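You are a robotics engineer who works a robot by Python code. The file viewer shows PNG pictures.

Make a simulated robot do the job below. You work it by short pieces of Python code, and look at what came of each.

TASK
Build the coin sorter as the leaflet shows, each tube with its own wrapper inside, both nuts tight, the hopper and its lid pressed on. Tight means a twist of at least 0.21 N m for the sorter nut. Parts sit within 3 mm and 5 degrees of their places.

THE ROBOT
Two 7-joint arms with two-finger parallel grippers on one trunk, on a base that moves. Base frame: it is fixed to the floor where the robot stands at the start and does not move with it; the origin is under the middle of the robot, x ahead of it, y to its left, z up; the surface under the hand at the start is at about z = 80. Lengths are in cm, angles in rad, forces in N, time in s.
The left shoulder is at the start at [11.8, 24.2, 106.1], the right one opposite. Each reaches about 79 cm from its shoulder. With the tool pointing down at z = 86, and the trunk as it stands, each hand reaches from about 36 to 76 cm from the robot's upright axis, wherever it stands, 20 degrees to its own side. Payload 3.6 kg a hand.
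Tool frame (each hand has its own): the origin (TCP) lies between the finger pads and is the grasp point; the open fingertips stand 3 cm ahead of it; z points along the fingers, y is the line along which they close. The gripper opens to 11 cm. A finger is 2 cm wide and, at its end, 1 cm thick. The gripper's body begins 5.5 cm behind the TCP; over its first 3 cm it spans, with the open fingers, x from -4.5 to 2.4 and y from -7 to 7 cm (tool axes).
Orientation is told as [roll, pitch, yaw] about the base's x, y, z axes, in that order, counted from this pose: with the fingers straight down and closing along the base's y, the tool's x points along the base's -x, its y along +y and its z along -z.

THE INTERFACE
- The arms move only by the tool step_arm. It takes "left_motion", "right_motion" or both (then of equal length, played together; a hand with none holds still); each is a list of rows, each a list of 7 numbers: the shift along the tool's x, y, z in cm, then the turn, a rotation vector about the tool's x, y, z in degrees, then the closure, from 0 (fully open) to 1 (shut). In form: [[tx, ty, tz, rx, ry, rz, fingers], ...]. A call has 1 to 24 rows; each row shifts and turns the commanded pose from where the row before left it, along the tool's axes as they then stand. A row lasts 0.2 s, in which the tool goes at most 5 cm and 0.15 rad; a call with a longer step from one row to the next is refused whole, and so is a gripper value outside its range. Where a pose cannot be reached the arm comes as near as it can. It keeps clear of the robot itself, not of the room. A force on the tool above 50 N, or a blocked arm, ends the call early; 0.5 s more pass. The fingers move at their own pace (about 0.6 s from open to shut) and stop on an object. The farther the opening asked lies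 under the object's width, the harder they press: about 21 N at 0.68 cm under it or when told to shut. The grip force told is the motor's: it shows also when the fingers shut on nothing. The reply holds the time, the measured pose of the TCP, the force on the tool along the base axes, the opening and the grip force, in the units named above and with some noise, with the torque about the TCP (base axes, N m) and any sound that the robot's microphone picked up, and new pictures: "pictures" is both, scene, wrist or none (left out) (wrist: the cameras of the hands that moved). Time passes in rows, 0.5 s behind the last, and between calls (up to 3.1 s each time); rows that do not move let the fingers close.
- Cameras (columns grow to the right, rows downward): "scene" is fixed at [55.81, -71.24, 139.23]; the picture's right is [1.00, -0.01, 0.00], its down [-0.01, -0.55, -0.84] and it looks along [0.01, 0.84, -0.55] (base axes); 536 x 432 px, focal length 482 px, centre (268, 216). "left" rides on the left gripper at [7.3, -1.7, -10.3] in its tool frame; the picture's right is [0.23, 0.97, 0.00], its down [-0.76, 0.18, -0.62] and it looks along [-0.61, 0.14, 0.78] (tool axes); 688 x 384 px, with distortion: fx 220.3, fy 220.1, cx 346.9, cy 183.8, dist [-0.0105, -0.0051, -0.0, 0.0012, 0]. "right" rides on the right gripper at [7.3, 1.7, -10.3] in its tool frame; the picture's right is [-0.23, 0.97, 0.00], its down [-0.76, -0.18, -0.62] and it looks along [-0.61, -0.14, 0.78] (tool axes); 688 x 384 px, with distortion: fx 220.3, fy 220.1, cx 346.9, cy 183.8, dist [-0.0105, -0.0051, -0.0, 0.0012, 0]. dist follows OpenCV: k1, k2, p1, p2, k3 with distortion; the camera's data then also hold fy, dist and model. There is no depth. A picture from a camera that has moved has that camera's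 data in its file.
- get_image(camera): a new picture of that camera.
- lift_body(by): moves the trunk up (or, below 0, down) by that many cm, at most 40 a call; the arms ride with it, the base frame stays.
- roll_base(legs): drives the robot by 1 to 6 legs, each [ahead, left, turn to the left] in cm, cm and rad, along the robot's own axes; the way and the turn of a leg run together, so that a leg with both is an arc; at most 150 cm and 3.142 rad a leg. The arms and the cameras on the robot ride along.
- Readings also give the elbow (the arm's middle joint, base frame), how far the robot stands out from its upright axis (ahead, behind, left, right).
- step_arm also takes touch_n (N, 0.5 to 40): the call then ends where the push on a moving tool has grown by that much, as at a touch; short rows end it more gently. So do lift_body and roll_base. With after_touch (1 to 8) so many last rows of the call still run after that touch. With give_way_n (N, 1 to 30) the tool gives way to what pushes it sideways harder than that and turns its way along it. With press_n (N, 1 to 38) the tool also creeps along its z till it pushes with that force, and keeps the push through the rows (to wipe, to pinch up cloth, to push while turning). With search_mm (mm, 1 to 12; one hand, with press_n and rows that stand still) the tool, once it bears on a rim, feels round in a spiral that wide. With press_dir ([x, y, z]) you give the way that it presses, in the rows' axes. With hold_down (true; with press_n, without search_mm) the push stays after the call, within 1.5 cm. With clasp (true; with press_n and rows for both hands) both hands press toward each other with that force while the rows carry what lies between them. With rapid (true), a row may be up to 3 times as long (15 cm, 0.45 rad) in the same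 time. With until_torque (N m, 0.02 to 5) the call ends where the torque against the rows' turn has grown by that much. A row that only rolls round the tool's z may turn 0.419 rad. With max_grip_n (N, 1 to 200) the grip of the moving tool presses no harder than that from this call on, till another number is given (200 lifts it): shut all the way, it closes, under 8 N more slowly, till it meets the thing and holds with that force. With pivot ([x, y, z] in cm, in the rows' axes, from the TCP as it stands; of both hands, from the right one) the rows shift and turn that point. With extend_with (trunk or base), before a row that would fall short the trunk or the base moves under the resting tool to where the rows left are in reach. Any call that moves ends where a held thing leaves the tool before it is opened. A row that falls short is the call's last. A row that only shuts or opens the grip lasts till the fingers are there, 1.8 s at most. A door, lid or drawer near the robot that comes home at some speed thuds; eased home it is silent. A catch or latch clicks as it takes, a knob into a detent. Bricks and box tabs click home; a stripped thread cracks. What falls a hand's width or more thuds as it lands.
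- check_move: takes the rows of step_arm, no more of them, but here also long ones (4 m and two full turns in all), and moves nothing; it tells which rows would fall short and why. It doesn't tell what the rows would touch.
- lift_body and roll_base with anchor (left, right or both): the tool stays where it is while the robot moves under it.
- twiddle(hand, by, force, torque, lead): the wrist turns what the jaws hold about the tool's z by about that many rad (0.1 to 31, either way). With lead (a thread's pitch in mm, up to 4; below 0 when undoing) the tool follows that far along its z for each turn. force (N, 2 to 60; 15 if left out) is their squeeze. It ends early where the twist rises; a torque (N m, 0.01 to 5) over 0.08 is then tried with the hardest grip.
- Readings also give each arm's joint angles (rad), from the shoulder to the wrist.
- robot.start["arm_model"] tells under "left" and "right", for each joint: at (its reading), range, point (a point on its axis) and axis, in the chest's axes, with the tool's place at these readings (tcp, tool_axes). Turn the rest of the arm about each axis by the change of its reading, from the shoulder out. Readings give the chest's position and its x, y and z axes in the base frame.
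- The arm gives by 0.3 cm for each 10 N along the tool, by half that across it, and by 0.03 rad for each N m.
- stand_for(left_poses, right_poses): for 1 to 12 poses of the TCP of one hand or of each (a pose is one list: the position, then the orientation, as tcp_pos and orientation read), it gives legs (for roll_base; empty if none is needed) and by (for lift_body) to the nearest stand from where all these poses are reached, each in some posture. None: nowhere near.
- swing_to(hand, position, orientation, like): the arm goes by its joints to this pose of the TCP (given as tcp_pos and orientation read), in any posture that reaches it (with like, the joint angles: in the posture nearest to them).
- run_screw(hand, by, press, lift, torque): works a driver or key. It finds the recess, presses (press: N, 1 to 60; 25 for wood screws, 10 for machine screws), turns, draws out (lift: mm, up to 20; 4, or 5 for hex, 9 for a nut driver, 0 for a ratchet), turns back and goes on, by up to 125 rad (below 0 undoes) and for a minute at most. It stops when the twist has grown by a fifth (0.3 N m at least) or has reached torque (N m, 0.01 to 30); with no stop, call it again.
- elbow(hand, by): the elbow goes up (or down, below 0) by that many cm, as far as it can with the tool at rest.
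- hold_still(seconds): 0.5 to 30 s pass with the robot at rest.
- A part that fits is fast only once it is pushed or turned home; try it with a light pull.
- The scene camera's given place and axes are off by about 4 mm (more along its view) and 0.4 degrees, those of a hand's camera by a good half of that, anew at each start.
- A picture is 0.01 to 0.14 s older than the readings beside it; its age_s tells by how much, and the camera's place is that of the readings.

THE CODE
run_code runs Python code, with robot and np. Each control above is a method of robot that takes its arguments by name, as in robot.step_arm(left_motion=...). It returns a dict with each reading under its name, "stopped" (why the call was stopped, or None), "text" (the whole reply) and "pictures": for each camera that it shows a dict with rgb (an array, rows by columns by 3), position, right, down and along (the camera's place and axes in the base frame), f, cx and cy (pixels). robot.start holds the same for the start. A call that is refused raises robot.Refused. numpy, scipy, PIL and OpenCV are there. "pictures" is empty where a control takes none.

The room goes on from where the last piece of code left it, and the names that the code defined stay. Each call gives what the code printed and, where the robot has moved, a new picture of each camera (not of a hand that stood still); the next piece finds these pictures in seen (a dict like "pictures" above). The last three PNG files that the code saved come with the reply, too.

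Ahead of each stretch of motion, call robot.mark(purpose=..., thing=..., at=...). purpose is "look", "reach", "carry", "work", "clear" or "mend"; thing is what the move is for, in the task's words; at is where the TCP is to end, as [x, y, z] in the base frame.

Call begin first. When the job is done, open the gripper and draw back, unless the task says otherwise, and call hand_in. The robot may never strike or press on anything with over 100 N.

Request:
begin()

```text
The code runs in /workdir/runs/start0.
clock: 0.0
left_tcp_pos: [46.24, 26.06, 107.5]
left_orientation: [0.001, -0.002, 0.001]
left_wrist_force: [-0.2, -0.9, -0.1]
left_moment: [0.0, -0.01, -0.03]
left_gripper_width: 11.01
left_grip_force: 0.1
left_joint angles: [2.606, 0.93, -1.848, 1.897, 2.861, -2.18, 1.717]
left_elbow: [27.75, 47.57, 120.01]
right_tcp_pos: [46.41, -5.84, 108.25]
right_orientation: [0.001, 0.002, 0.001]
right_wrist_force: [-0.4, 0.2, 0.6]
right_moment: [-0.01, 0.01, -0.01]
right_gripper_width: 11.01
right_grip_force: 0.0
right_joint angles: [2.477, 0.37, -1.669, 1.677, -1.648, 2.018, -2.512]
right_elbow: [36.37, -32.7, 123.61]
trunk travel left (down, up): [-18.0, 58.3]
robot x, y, heading: [-0.06, 0.18, -0.001]
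stands out: [52.2, 27.0, 54.7, 38.8]
chest position: [9.97, 0.09, 106.69]
chest axes: [[0.9612, 0.0, -0.276], [0.0, 1.0, -0.0001], [0.276, 0.0001, 0.9612]]
at 0 s; pictures: scene, right, left
```

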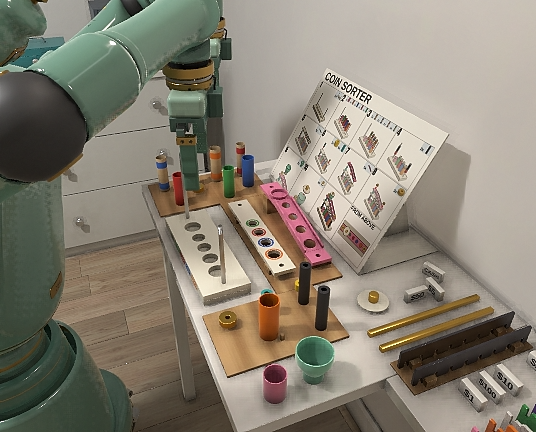

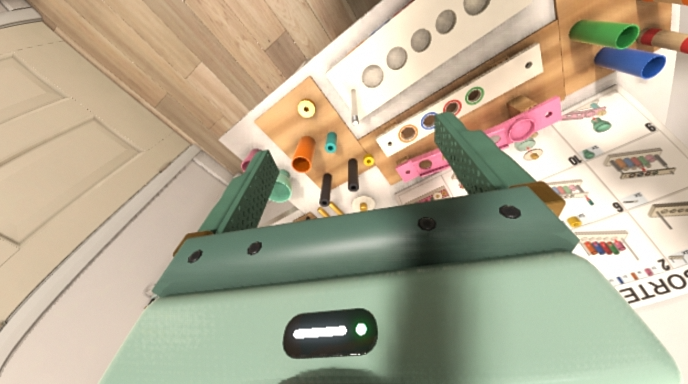

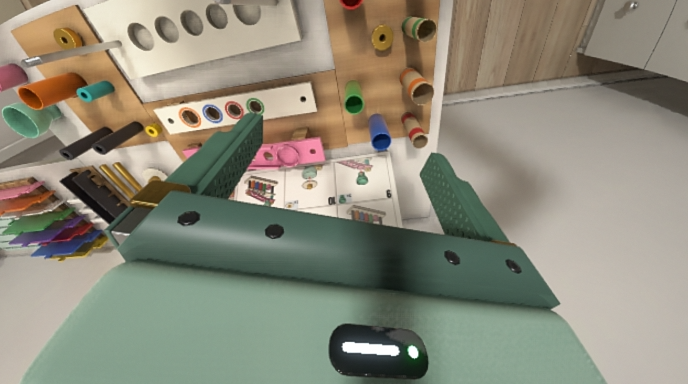

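```python
import cv2, os
from PIL import Image
print(os.getcwd())
S=robot.start
print(S.keys())
for k,v in S['pictures'].items():
    print(k,{a:b for a,b in v.items() if a!='rgb'})
def save(img,name,box=None,s=3,interp=cv2.INTER_CUBIC):
    if box is not None:
        x0,y0,x1,y1=box; img=img[y0:y1,x0:x1]
    Image.fromarray(cv2.resize(np.ascontiguousarray(img),None,fx=s,fy=s,interpolation=interp)).save(name)
sc=S['pictures']['scene']['rgb']
save(sc,'a.png',(260,55,460,285),5)
save(sc,'b.png',(130,130,400,420),4)
save(sc,'c.png',(330,230,536,432),5)
print(S['arm_model'])
print(S['text'])
```

```text
/workdir/runs/start0
dict_keys(['stopped', 'text', 'clock', 'left_tcp_pos', 'left_orientation', 'left_wrist_force', 'left_moment', 'left_gripper_width', 'left_grip_force', 'left_joint angles', 'left_elbow', 'right_tcp_pos', 'right_orientation', 'right_wrist_force', 'right_moment', 'right_gripper_width', 'right_grip_force', 'right_joint angles', 'right_elbow', 'trunk travel left (down, up)', 'robot x, y, heading', 'stands out', 'chest position', 'chest axes', 'pictures', 'arm_model'])
scene {'position': array([ 55.81, -71.24, 139.23]), 'right': array([ 0.9999, -0.0134,  0.    ]), 'down': array([-0.0073, -0.5488, -0.8359]), 'along': array([ 0.0112,  0.8359, -0.5488]), 'f': 481.6, 'cx': 268.0, 'cy': 216.0, 'age_s': 0.104}
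right {'position': array([ 39.12,  -4.23, 118.54]), 'right': array([0.227 , 0.9739, 0.    ]), 'down': array([ 0.7618, -0.1776,  0.6231]), 'along': array([ 0.6068, -0.1414, -0.7822]), 'f': 220.3, 'cx': 346.9, 'cy': 183.8, 'fy': 220.1, 'dist': array([-0.0105, -0.0051, -0.    ,  0.0012,  0.    ]), 'model': 'radial', 'age_s': 0.047}
left {'position': array([ 38.7 ,  24.38, 117.82]), 'right': array([-2.275e-01,  9.738e-01,  3.000e-04]), 'down': array([0.7609, 0.1776, 0.6242]), 'along': array([ 0.6078,  0.1422, -0.7813]), 'f': 220.3, 'cx': 346.9, 'cy': 183.8, 'fy': 220.1, 'dist': array([-0.0105, -0.0051, -0.    ,  0.0012,  0.    ]), 'model': 'radial', 'age_s': 0.044}
{'left': {'at': [2.6056, 0.93026, -1.84865, 1.89717, 2.8599, -2.18027, 1.7174], 'range': [[-1.15192, 2.96706], [-0.40143, 2.56563], [-2.56563, 2.56563], [0.03491, 2.51327], [-2.86234, 2.86234], [-2.86234, 2.86234], [-3.00197, 3.00197]], 'point': [[1.92, 17.36, 0.01], [1.92, 24.16, 0.01], [4.78, 31.66, 4.83], [13.27, 47.5, 17.58], [19.29, 41.79, 22.54], [29.05, 26.1, 29.01], [30.58, 26.09, 23.73]], 'axis': [[0.0, -1.0, -0.0001], [-0.8601, -0.0001, 0.5101], [-0.3048, -0.8018, -0.514], [0.7149, 0.164, -0.6797], [-0.4983, 0.8014, -0.3307], [-0.9619, 0.126, 0.2425], [-0.2778, 0.0002, 0.9606]], 'slides': [False, False, False, False, False, False, False], 'tcp': [34.33, 26.09, 10.76], 'tool_axes': [[-0.9606, -0.0008, -0.2778], [-0.0007, 1.0, -0.0005], [0.2778, -0.0002, -0.9606]]}, 'right': {'at': [2.4761, 0.37001, -1.66836, 1.67744, -1.64811, 2.01708, -2.51223], 'range': [[-1.15192, 2.96706], [-0.40143, 2.56563], [-2.56563, 2.56563], [0.03491, 2.51327], [-2.86234, 2.86234], [-2.86234, 2.86234], [-3.00197, 3.00197]], 'point': [[1.93, -17.38, 0.01], [1.93, -24.18, 0.01], [7.31, -27.57, 6.88], [20.74, -32.76, 23.55], [24.67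, -24.66, 27.08], [29.29, -5.84, 29.9], [30.8, -5.84, 24.61]], 'axis': [[0.0, -1.0, -0.0001], [0.7871, 0.0001, -0.6169], [0.5751, -0.3617, 0.7338], [-0.7616, 0.0907, 0.6417], [0.2357, 0.9611, 0.1439], [-0.3524, 0.6998, -0.6213], [0.2755, 0.0, -0.9613]], 'slides': [False, False, False, False, False, False, False], 'tcp': [34.52, -5.84, 11.63], 'tool_axes': [[-0.9613, -0.0003, -0.2755], [-0.0003, 1.0, -0.0001], [0.2755, 0.0, -0.9613]]}}
clock: 0.0
left_tcp_pos: [46.24, 26.06, 107.5]
left_orientation: [0.001, -0.002, 0.001]
left_wrist_force: [-0.2, -0.9, -0.1]
left_moment: [0.0, -0.01, -0.03]
left_gripper_width: 11.01
left_grip_force: 0.1
left_joint angles: [2.606, 0.93, -1.848, 1.897, 2.861, -2.18, 1.717]
left_elbow: [27.75, 47.57, 120.01]
right_tcp_pos: [46.41, -5.84, 108.25]
right_orientation: [0.001, 0.002, 0.001]
right_wrist_force: [-0.4, 0.2, 0.6]
right_moment: [-0.01, 0.01, -0.01]
right_gripper_width: 11.01
right_grip_force: 0.0
right_joint angles: [2.477, 0.37, -1.669, 1.677, -1.648, 2.018, -2.512]
right_elbow: [36.37, -32.7, 123.61]
trunk travel left (down, up): [-18.0, 58.3]
robot x, y, heading: [-0.06, 0.18, -0.001]
stands out: [52.2, 27.0, 54.7, 38.8]
chest position: [9.97, 0.09, 106.69]
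chest axes: [[0.9612, 0.0, -0.276], [0.0, 1.0, -0.0001], [0.276, 0.0001, 0.9612]]
at 0 s; pictures: a.png, b.png, c.png
```

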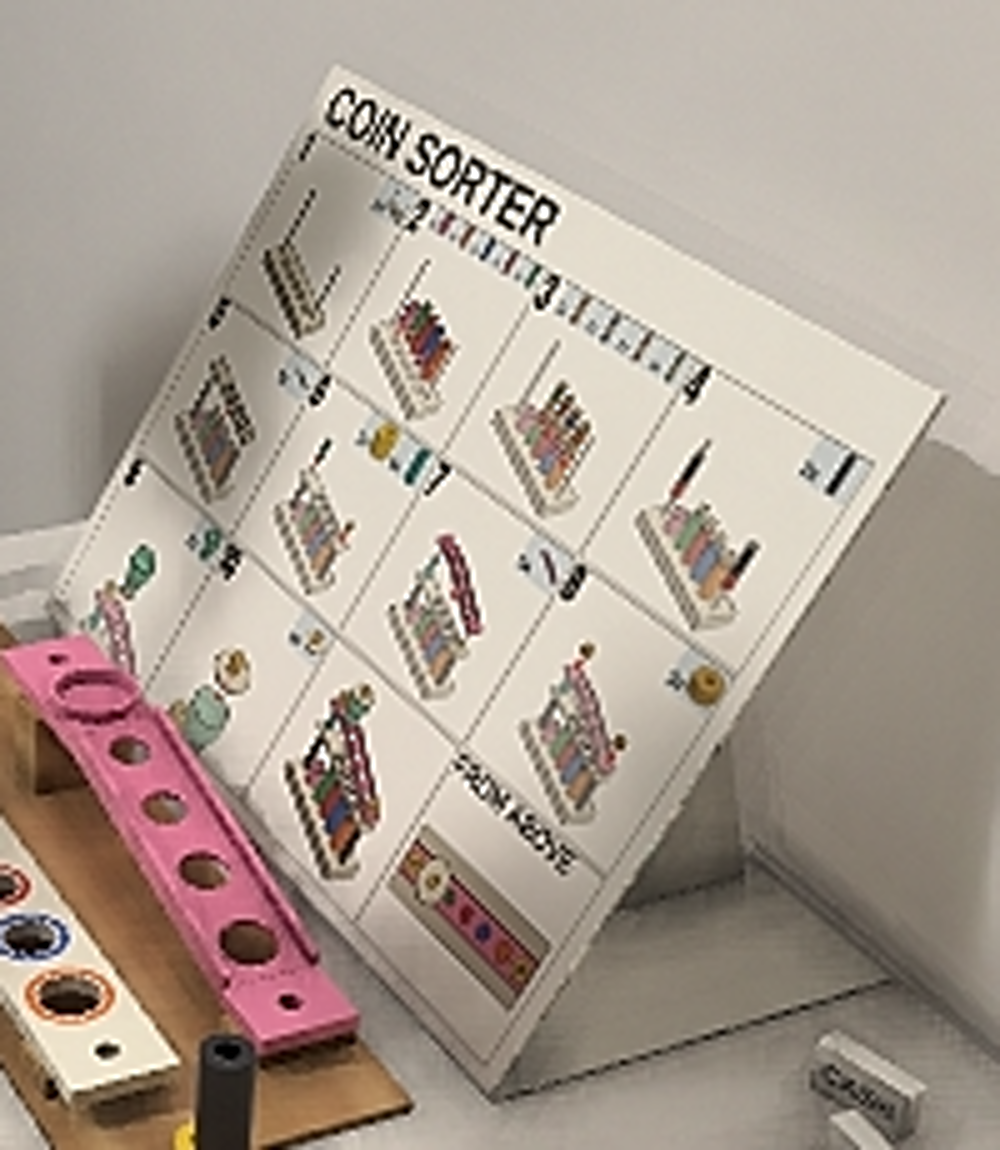

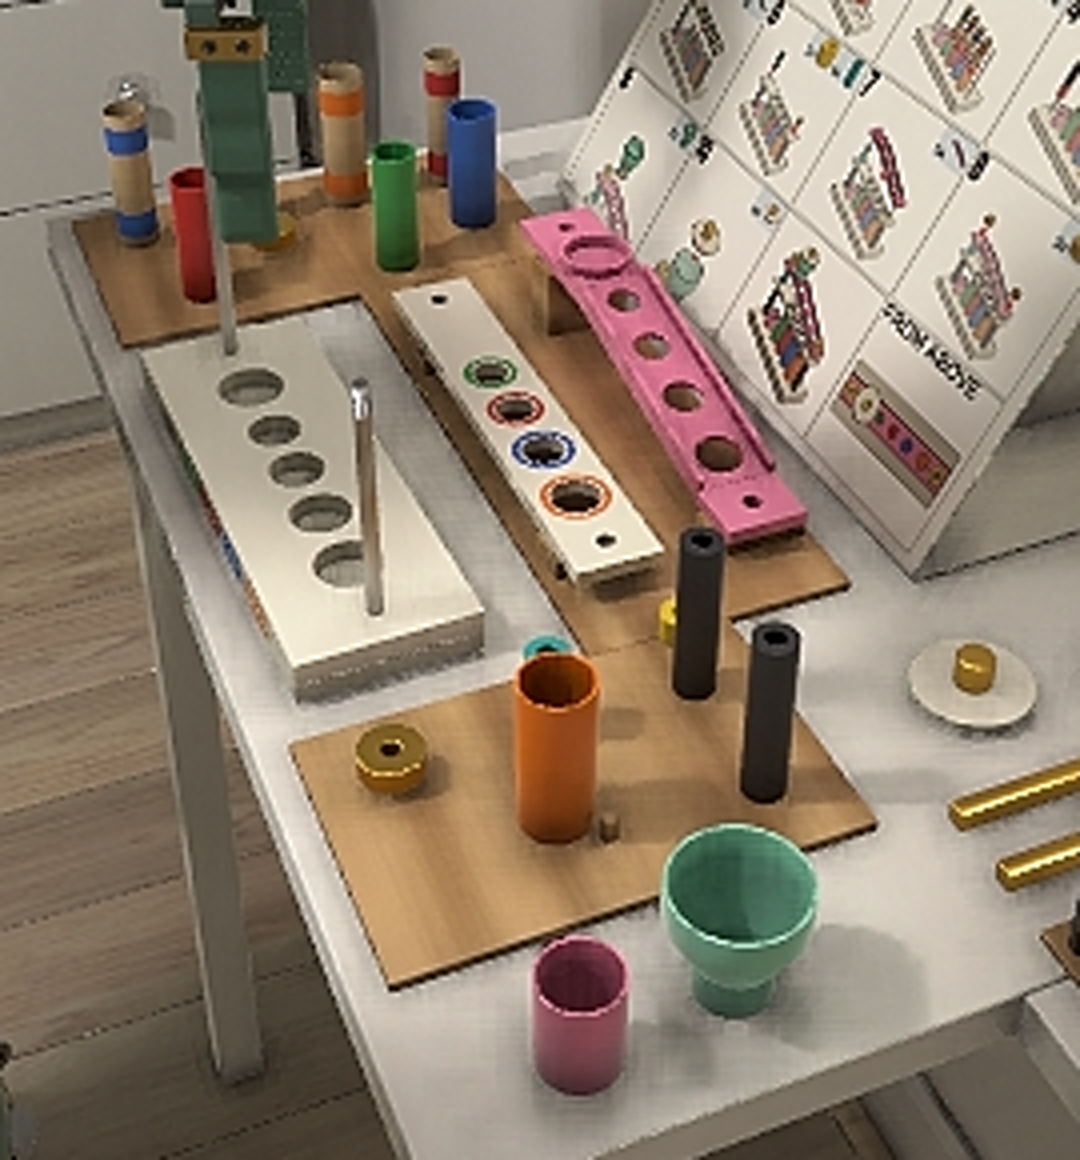

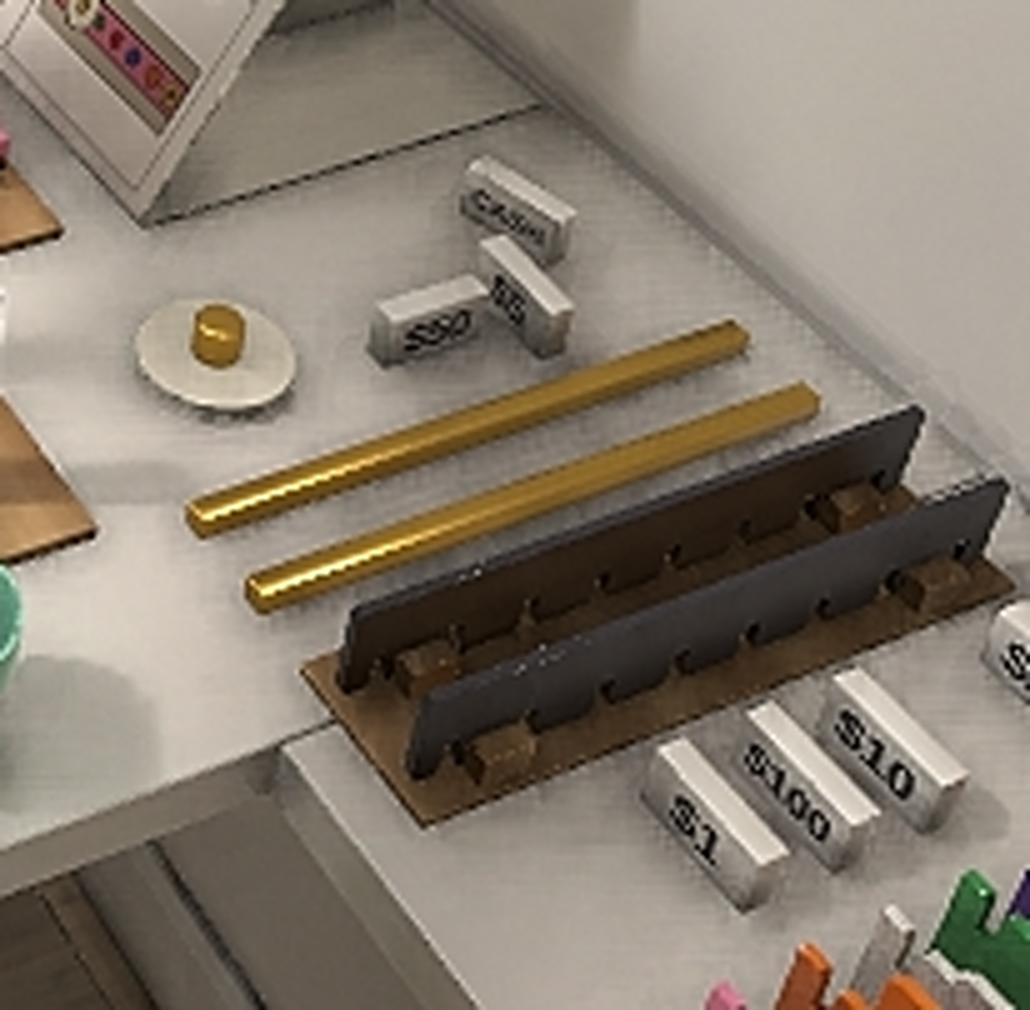

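```python
def grab(cam,n=6):
    ps=[]
    for i in range(n):
        r=robot.get_image(camera=cam)
        ps.append(r['pictures'][cam])
    p=dict(ps[-1]); p['rgb']=np.clip(np.mean([q['rgb'].astype(float) for q in ps],0)+.5,0,255).astype(np.uint8)
    for k in ['position','right','down','along']:
        p[k]=np.mean([q[k] for q in ps],0)
    return p,r
sc0,r=grab('scene',8); print(r['text'])
L0,r=grab('left',6); R0,r=grab('right',6); print(r['clock'])
src=np.float32([[327,68],[448.5,133],[358,274],[270.5,174]])
H=cv2.getPerspectiveTransform(src,np.float32([[0,0],[1400,0],[1400,1200],[0,1200]]))
Image.fromarray(cv2.warpPerspective(sc0['rgb'],H,(1400,1200),flags=cv2.INTER_LANCZOS4)).save('a.png')
save(L0['rgb'],'b.png',(0,0,460,260),3)
save(R0['rgb'],'c.png',(200,0,688,320),3)
```

```text
taken
Traceback (most recent call last):
  File "code2", line 12, in <module>
    L0,r=grab('left',6); R0,r=grab('right',6); print(r['clock'])
                                                     ~^^^^^^^^^
KeyError: 'clock'
at 0 s; pictures: none, as the robot has not moved
```

```python
src=np.float32([[327,68],[448.5,133],[358,274],[270.5,174]])
H=cv2.getPerspectiveTransform(src,np.float32([[0,0],[1400,0],[1400,1200],[0,1200]]))
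Image.fromarray(cv2.warpPerspective(sc0['rgb'],H,(1400,1200),flags=cv2.INTER_LANCZOS4)).save('a.png')
save(L0['rgb'],'b.png',(0,0,460,260),3)
save(R0['rgb'],'c.png',(200,0,688,320),3)
```

```text
at 0 s; pictures: a.png, b.png, c.png
```

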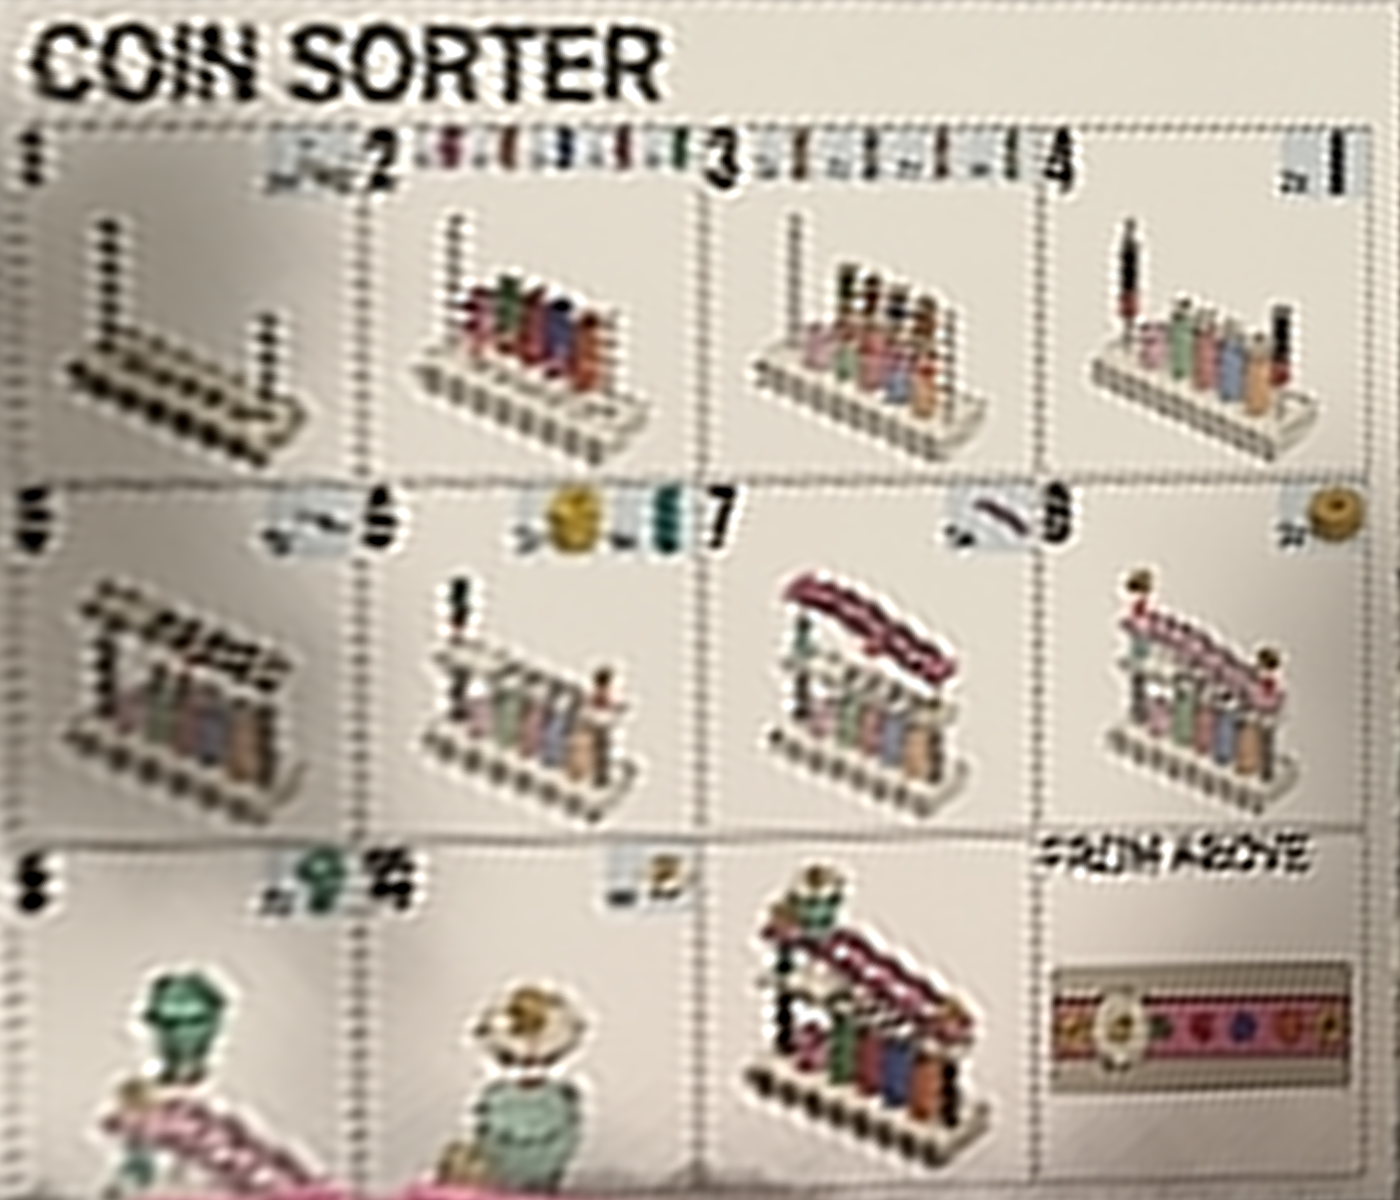

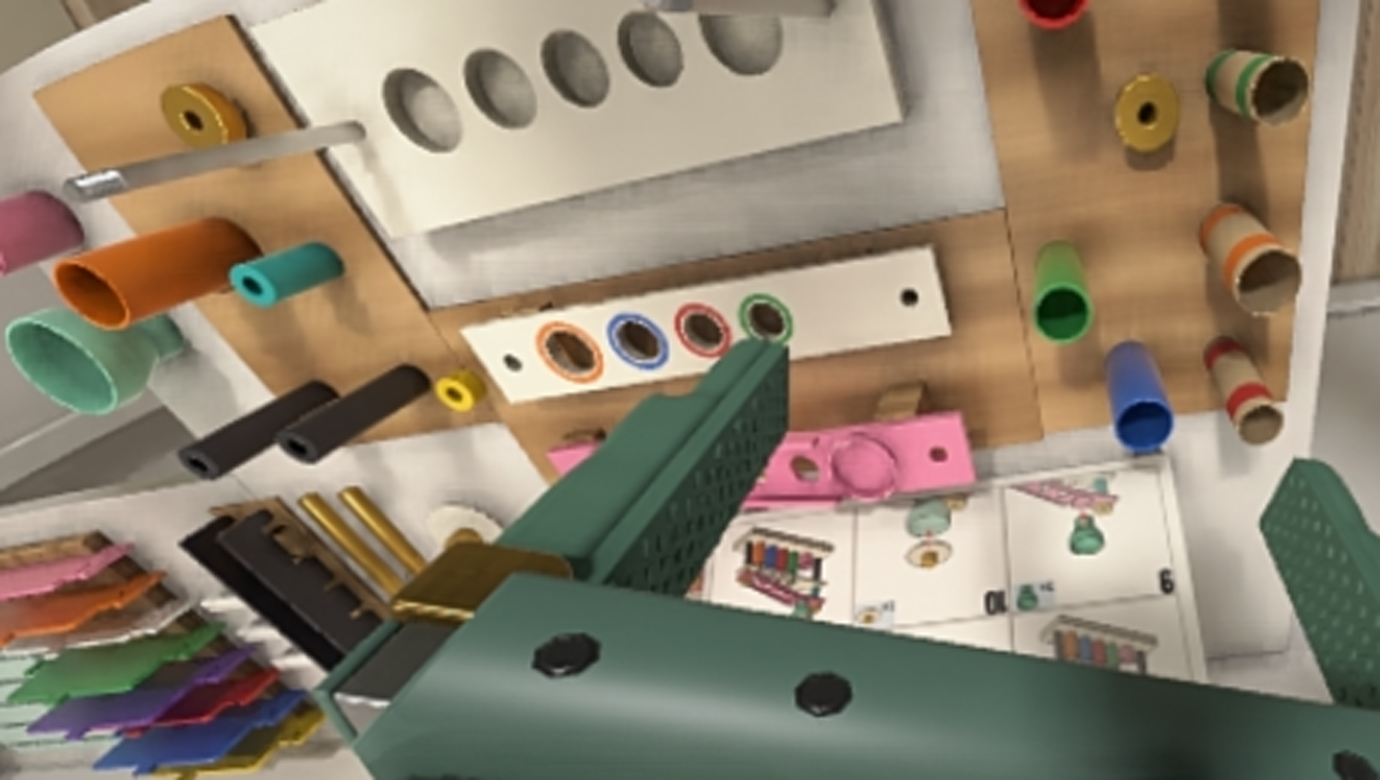

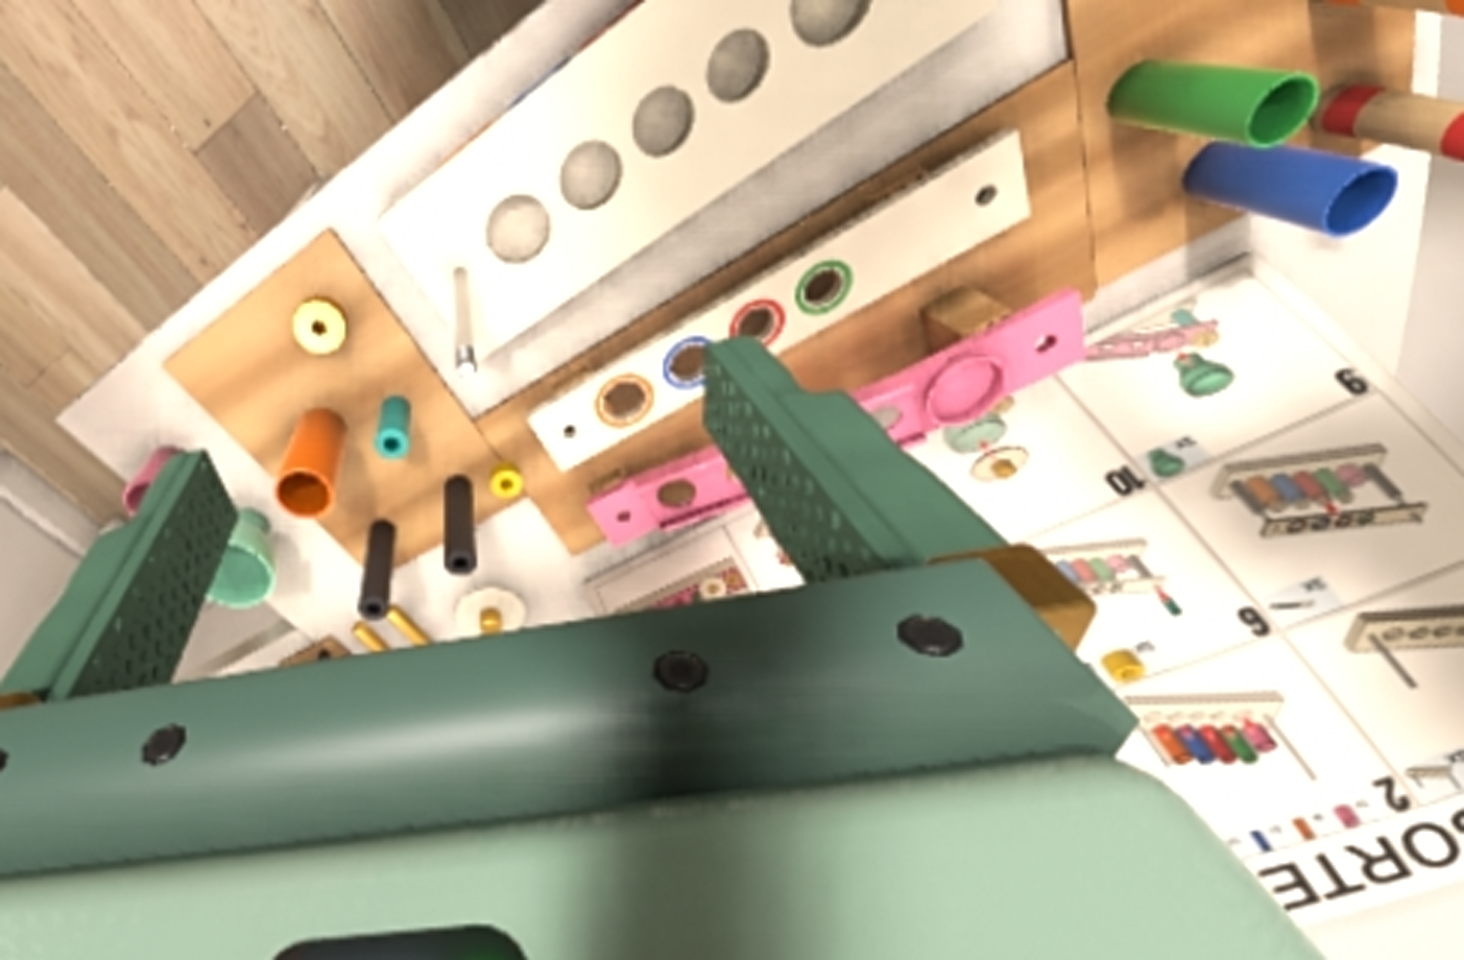

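```python
from scipy.spatial.transform import Rotation as Rot
from scipy.optimize import least_squares
np.set_printoptions(precision=3,suppress=True,linewidth=160)
class Cam:
    def __init__(s,p,corr=None):
        s.p=p; s.rgb=p['rgb']
        R=np.array([p['right'],p['down'],p['along']]).T
        U,_,Vt=np.linalg.svd(R); R=U@Vt
        s.R0=R; s.t0=np.array(p['position'],float)
        s.fx=p['f']; s.fy=p.get('fy',p['f']); s.cx=p['cx']; s.cy=p['cy']
        s.dist=np.array(p.get('dist',np.zeros(5)),float)
        s.set(np.zeros(6) if corr is None else corr)
    def set(s,c):
        s.R=s.R0@Rot.from_rotvec(c[3:6]).as_matrix(); s.t=s.t0+s.R0@c[:3]
    def proj(s,P):
        P=np.asarray(P,float); Q=(P-s.t)@s.R
        x=Q[...,0]/Q[...,2]; y=Q[...,1]/Q[...,2]; r2=x*x+y*y
        k1,k2,p1,p2,k3=s.dist
        g=1+k1*r2+k2*r2**2+k3*r2**3
        xd=x*g+2*p1*x*y+p2*(r2+2*x*x); yd=y*g+p1*(r2+2*y*y)+2*p2*x*y
        return np.stack([s.fx*xd+s.cx,s.fy*yd+s.cy],-1)
    def ray(s,uv):
        uv=np.asarray(uv,float); xd=(uv[...,0]-s.cx)/s.fx; yd=(uv[...,1]-s.cy)/s.fy
        x=xd.copy(); y=yd.copy(); k1,k2,p1,p2,k3=s.dist
        for i in range(20):
            r2=x*x+y*y; g=1+k1*r2+k2*r2**2+k3*r2**3
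            x=(xd-2*p1*x*y-p2*(r2+2*x*x))/g; y=(yd-p1*(r2+2*y*y)-2*p2*x*y)/g
        d=np.stack([x,y,np.ones_like(x)],-1)@s.R.T
        return d/np.linalg.norm(d,axis=-1,keepdims=True)
    def onz(s,uv,z):
        d=s.ray(uv); return s.t+d*((z-s.t[2])/d[...,2])[...,None]
def tri(obs):
    A=np.zeros((3,3)); b=np.zeros(3)
    for c,uv in obs:
        d=c.ray(uv); M=np.eye(3)-np.outer(d,d); A+=M; b+=M@c.t
    P=np.linalg.solve(A,b)
    return P,[np.round(c.proj(P)-uv,1).tolist() for c,uv in obs]
cS,cL,cR=Cam(sc0),Cam(L0),Cam(R0)
fs=lambda X,Y:np.array([130+X/4-.5,130+Y/4-.5])
fl=lambda X,Y:np.array([X/3-.5,Y/3-.5])
fr=lambda X,Y:np.array([200+X/3-.5,Y/3-.5])
pts={
's_or':((346,563),(423,110),(518,228)),'s_bl':((320,513),(500,88),(590,174)),'s_re':((296,468),(575,68),(663,120)),'s_gr':((273,430),(650,48),(737,65)),'s_pi':((251,387),(741,35),(830,8)),
'rodS_b':((375,610),(355,131),(460,272)),'rodS_t':((360,385),(75,187),(466,366)),'rodL_b':((230,351),(826,7),None),
'w0':((604,540),(512,362),(569,430)),'w_or':((576,496),(570,351),(624,400)),'w_bl':((544,449),(638,341),(692,363)),'w_re':((515,408),(702,330),(756,322)),'w_gr':((490,372),(766,319),(823,286)),'w1':((439,299),(909,297),(985,195)),
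'p0':((751,501),None,(623,516)),'p1':((567,227),(938,454),(1045,342)),'pring':((597,254),(865,466),(965,391)),
'nutR':((390,749),(193,121),(318,327)),'t_or':((557,680),(93,293),(305,492)),'teal':((547,650),(254,284),(391,442)),
'blk1':((701,539),(298,445),(459,561)),'blk2':((776,635),(200,461),(373,607)),'yel':(None,(455,393),(506,483)),
't_gr':((393,150),(1062,313),(1281,109)),'t_bl':((471,109),(1143,425),(1361,200)),'hop':((740,887),(62,364),(240,575)),
'w_or_t':((339,72),(1268,281),None),'w_re_t':((441,54),(1260,423),None),'lidk':((975,655),None,(490,620)),
'bc1':((483,609),(392,238),(478,362)),'bc2':((296,667),(251,27),(382,212)),'bc3':((303,318),(901,121),None),
'm1':((291,747),(232,16),(331,229)),'m2':((390,988),(34,95),(163,362)),'m3':((358,298),(1003,208),(1073,60)),
}
P0={}
for k,(a,b,c) in pts.items():
    o=[]
    if a:o.append((cS,fs(*a)))
    if b:o.append((cL,fl(*b)))
    if c:o.append((cR,fr(*c)))
    P0[k],e=tri(o); print(k,P0[k].round(2),e)
```

```text
s_or [47.45 -2.45 82.38] [[1.5, -0.8], [0.2, -0.8], [-1.2, -1.2]]
s_bl [45.87  1.29 82.37] [[1.2, -0.8], [0.5, -0.4], [-1.3, -1.1]]
s_re [44.39  4.77 82.43] [[1.2, -0.7], [0.4, -0.3], [-1.2, -1.3]]
s_gr [42.95  8.05 82.37] [[1.4, -0.7], [0.2, -0.4], [-1.1, -1.8]]
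s_pi [41.6  11.88 82.4 ] [[2.3, -0.7], [-0.3, -1.0], [-0.8, -3.4]]
rodS_b [48.93 -5.79 82.46] [[1.2, -1.0], [0.7, -0.9], [-1.3, -0.4]]
rodS_t [48.91 -5.79 94.62] [[1.2, -1.1], [1.1, -0.6], [-1.7, -1.1]]
rodL_b [39.77 15.34 82.24] [[0.9, -0.1], [-0.2, -2.0]]
w0 [59.32 -1.19 82.63] [[1.3, -1.0], [0.0, -1.0], [-0.6, -0.5]]
w_or [58.04  2.15 82.62] [[1.0, -0.8], [0.1, -0.4], [-0.8, -0.8]]
w_bl [56.56  5.98 82.66] [[1.1, -1.0], [0.2, -0.4], [-1.1, -0.9]]
w_re [55.08  9.44 82.66] [[0.9, -0.7], [0.1, -0.9], [-0.7, -0.4]]
w_gr [53.79 12.79 82.63] [[1.1, -0.7], [-0.1, -0.5], [-0.6, -1.1]]
w1 [50.91 20.09 82.65] [[1.3, -0.7], [-0.2, -0.6], [-0.5, -1.6]]
p0 [66.36  1.59 82.66] [[0.8, -0.8], [-0.6, -1.0]]
p1 [58.03 22.92 85.61] [[1.0, -0.8], [-0.2, -0.9], [-0.4, -0.9]]
pring [59.57 19.09 86.11] [[1.0, -0.9], [-0.2, -0.1], [-0.7, -1.6]]
nutR [ 50.08 -14.03  82.08] [[1.4, -0.8], [0.4, -0.9], [-1.0, -0.6]]
t_or [ 56.82 -16.29  87.96] [[1.1, -0.9], [0.8, -0.6], [-1.0, -0.4]]
teal [ 56.47 -11.38  84.97] [[0.9, -0.6], [0.1, -0.5], [-0.5, -0.4]]
blk1 [62.91 -8.84 88.78] [[1.0, -0.8], [-0.0, -0.8], [-0.4, -0.4]]
blk2 [ 65.31 -14.79  88.74] [[0.7, -0.6], [0.1, -0.2], [-0.4, -0.4]]
yel [62.64 -5.46 82.11] [[-0.0, 0.1], [-0.0, -0.1]]
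t_gr [48.16 27.47 88.12] [[1.1, -0.6], [-0.2, -0.8], [-0.3, -1.7]]
t_bl [52.53 32.71 88.18] [[1.2, -0.9], [-0.3, -1.0], [-0.5, -1.6]]
hop [ 63.32 -24.05  85.32] [[1.4, -2.0], [2.5, 0.5], [-2.4, -1.0]]
w_or_t [44.43 35.37 89.24] [[0.8, -0.3], [0.2, -1.8]]
w_re_t [50.52 37.75 89.35] [[0.8, -0.5], [-0.0, -1.7]]
lidk [74.94 -8.75 81.88] [[-0.3, 0.3], [0.2, 0.3]]
bc1 [53.8  -5.76 82.45] [[1.6, -1.0], [0.2, -0.4], [-1.1, -1.3]]
bc2 [45.52 -9.12 82.21] [[0.0, -1.1], [2.5, -0.7], [-1.9, 1.3]]
bc3 [43.25 18.82 82.09] [[0.5, -0.1], [-0.1, -1.0]]
m1 [ 45.7  -12.05  80.24] [[1.5, -0.6], [0.5, -0.2], [-1.2, -1.3]]
m2 [ 50.57 -24.47  80.3 ] [[1.4, -1.0], [1.1, -1.2], [-1.4, 0.2]]
m3 [46.13 24.08 80.43] [[1.8, -1.3], [0.1, -0.5], [-1.8, -2.7]]
at 0 s; pictures: none, as the robot has not moved
```

```python
from scipy.ndimage import map_coordinates, gaussian_filter1d
from scipy.sparse import lil_matrix
def samp(img,uv):
    sh=uv.shape[:-1]; q=uv.reshape(-1,2)
    return np.stack([map_coordinates(img[...,c],[q[:,1],q[:,0]],order=3,mode='nearest',prefilter=False) for c in range(3)],-1).reshape(sh+(3,))
from scipy.ndimage import spline_filter
def coef(c):
    if not hasattr(c,'cf'): c.cf=np.stack([spline_filter(c.rgb[...,k].astype(float),3) for k in range(3)],-1)
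    return c.cf
def edges(c,uv,n,w=2.0,thr=6,sign=0):
    ts=np.arange(-w-1,w+1.01,0.125)
    pr=samp(coef(c),uv[:,None,:]+ts[None,:,None]*n[:,None,:])
    g=gaussian_filter1d(pr,3,axis=1,order=1)*8
    m=np.linalg.norm(g,axis=-1)/1.732
    if sign: m=m*(np.sign(g.sum(-1))==sign)
    mw=m*np.exp(-0.5*(ts/(1.5*w))**2)[None]; mw[:,np.abs(ts)>w]=0
    i=mw.argmax(1); ar=np.arange(len(uv))
    for _ in range(6):
        i=np.clip(i+(m[ar,np.minimum(i+1,len(ts)-1)]>m[ar,i])-(m[ar,np.maximum(i-1,0)]>m[ar,i]).astype(int),1,len(ts)-2)
    a,b,d=m[ar,i-1],m[ar,i],m[ar,i+1]
    t=ts[i]+0.125*np.clip(0.5*(a-d)/np.minimum(a-2*b+d,-1e-6),-1,1)
    h,wd=c.rgb.shape[:2]
    ok=(b>thr)&(np.abs(t)<w)&(uv[:,0]>2)&(uv[:,0]<wd-3)&(uv[:,1]>2)&(uv[:,1]<h-3)
    return uv+t[:,None]*n,ok,b
def circ(C,r,th): return np.asarray(C)[None,:]+r*np.stack([np.cos(th),np.sin(th),0*th],-1)
def cnorm(c,C,r,th):
    uv=c.proj(circ(C,r,th)); tg=c.proj(circ(C,r,th+1e-3))-uv
    n=np.stack([tg[:,1],-tg[:,0]],-1); n/=np.linalg.norm(n,axis=1,keepdims=True)
    n*=np.sign(((uv-c.proj(C))*n).sum(1))[:,None]
    return uv,n
def show(c,name,box=None,s=4,curves=(),dots=()):
    img=c.rgb; h,w=img.shape[:2]
    if box is None: box=(0,0,w,h)
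    x0,y0,x1,y1=[int(v) for v in box]; x0=max(x0,0);y0=max(y0,0);x1=min(x1,w);y1=min(y1,h)
    im=cv2.resize(np.ascontiguousarray(img[y0:y1,x0:x1]),None,fx=s,fy=s,interpolation=cv2.INTER_CUBIC)
    T=lambda uv:np.round(((np.asarray(uv)-[x0,y0]+.5)*s-.5)*16).astype(np.int32)
    for cu in curves:
        col=(0,255,255)
        if isinstance(cu,tuple): cu,col=cu
        cv2.polylines(im,[T(c.proj(cu))],False,col,1,cv2.LINE_AA,4)
    for d in dots:
        for q in T(np.asarray(d).reshape(-1,2)): cv2.circle(im,(int(q[0]),int(q[1])),20,(255,0,255),-1,cv2.LINE_AA,4)
    if name: Image.fromarray(im).save(name)
    return im
TH=np.linspace(0,2*np.pi,73)
def fitc(c,C,r,w=2.0,sign=0,thr=6,arc=None,fixr=False,it=4,N=48):
    C=np.array(C,float); th=np.linspace(0,2*np.pi,N,endpoint=False) if arc is None else np.linspace(arc[0],arc[1],N)
    for k in range(it):
        uv,n=cnorm(c,C,r,th); m,ok,b=edges(c,uv,n,w if k<2 else min(w,1.2),thr,sign)
        if ok.sum()<6: return None
        f=lambda x:((c.proj(circ([x[0],x[1],C[2]],r if fixr else x[2],th[ok]))-m[ok])*n[ok]).sum(1)
        s=least_squares(f,[C[0],C[1],r],loss='cauchy',f_scale=0.3); C[:2]=s.x[:2]
        if not fixr: r=s.x[2]
    e=f(s.x); good=np.abs(e)<0.6
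    return dict(C=C,r=r,th=th[ok][good],m=m[ok][good],n=n[ok][good],rms=np.sqrt(np.mean(e[good]**2)) if good.any() else 9,frac=good.sum()/N)
rad={'s_or':1.6,'s_bl':1.45,'s_re':1.35,'s_gr':1.3,'s_pi':1.7,'w0':0.45,'w1':0.45,'w_or':1.25,'w_bl':1.1,'w_re':1.0,'w_gr':0.95,'p0':.45,'p1':.45}
F={}
for nm,c,fn,j in [('S',cS,fs,0),('L',cL,fl,1),('R',cR,fr,2)]:
    cur=[];dots=[]
    for k,r in rad.items():
        if pts[k][j] is None: continue
        f=fitc(c,c.onz(fn(*pts[k][j]),P0[k][2]),r,w=1.5,sign=1)
        if f is None: continue
        F[nm,k]=f; print(nm,k,f['C'],round(f['r'],3),round(f['rms'],2),round(f['frac'],2))
        cur.append(circ(f['C'],f['r'],TH))
    show(c,{'S':'a','L':'b','R':'c'}[nm]+'.png',{'S':(160,175,340,310),'L':(90,0,340,170),'R':(320,0,570,190)}[nm],6,cur)
```

```text
S s_or [47.314 -2.743 82.385] 1.638 0.19 0.83
S s_bl [45.713  1.039 82.369] 1.497 0.13 1.0
S s_re [44.237  4.435 82.428] 1.371 0.16 1.0
S s_gr [42.779  7.78  82.374] 1.309 0.1 1.0
S s_pi [41.151 11.595 82.402] 1.702 0.13 1.0
S w0 [59.151 -1.536 82.626] 0.433 0.14 1.0
S w1 [50.664 19.719 82.646] 0.414 0.09 1.0
S w_or [57.831  1.862 82.616] 1.197 0.2 0.94
S w_bl [56.326  5.552 82.659] 0.996 0.23 0.88
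S w_re [54.917  9.032 82.659] 0.914 0.2 0.96
S w_gr [53.625 12.471 82.629] 0.83 0.19 0.88
S p0 [66.247  1.263 82.662] 0.455 0.13 1.0
S p1 [57.792 22.526 85.61 ] 0.428 0.12 1.0
L s_or [47.625 -2.536 82.385] 1.669 0.11 1.0
L s_bl [46.011  1.229 82.369] 1.519 0.12 1.0
L s_re [44.498  4.74  82.428] 1.409 0.12 1.0
L s_gr [43.078  8.037 82.374] 1.353 0.15 1.0
L s_pi [41.393 11.913 82.402] 1.743 0.13 0.58
L w0 [59.575 -1.207 82.626] 0.45 0.13 1.0
L w1 [51.042 20.165 82.646] 0.426 0.14 1.0
L w_or [58.209  2.117 82.616] 1.205 0.21 0.98
L w_bl [56.69   5.93  82.659] 1.052 0.17 1.0
L w_re [55.311  9.456 82.659] 0.946 0.16 1.0
L w_gr [53.96  12.807 82.629] 0.901 0.19 0.88
L p1 [58.246 23.017 85.61 ] 0.48 0.08 1.0
R s_or [47.749 -2.319 82.385] 1.614 0.12 1.0
R s_bl [46.147  1.466 82.369] 1.487 0.12 1.0
R s_re [44.661  4.917 82.428] 1.397 0.15 1.0
R s_gr [43.251  8.233 82.374] 1.345 0.13 1.0
R s_pi [41.596 12.086 82.402] 1.731 0.1 0.44
R w0 [59.491 -1.064 82.626] 0.29 0.15 0.81
R w1 [51.198 20.274 82.646] 0.44 0.1 1.0
R w_or [58.248  2.286 82.616] 1.152 0.19 0.98
R w_bl [56.775  6.059 82.659] 1.022 0.19 0.73
R w_re [54.938  9.477 82.659] 1.017 0.21 0.58
R w_gr [54.096 12.923 82.629] 0.889 0.15 0.9
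R p0 [66.709  1.756 82.662] 0.412 0.08 1.0
R p1 [58.328 23.173 85.61 ] 0.403 0.23 0.85
at 0 s; pictures: a.png, b.png, c.png
```

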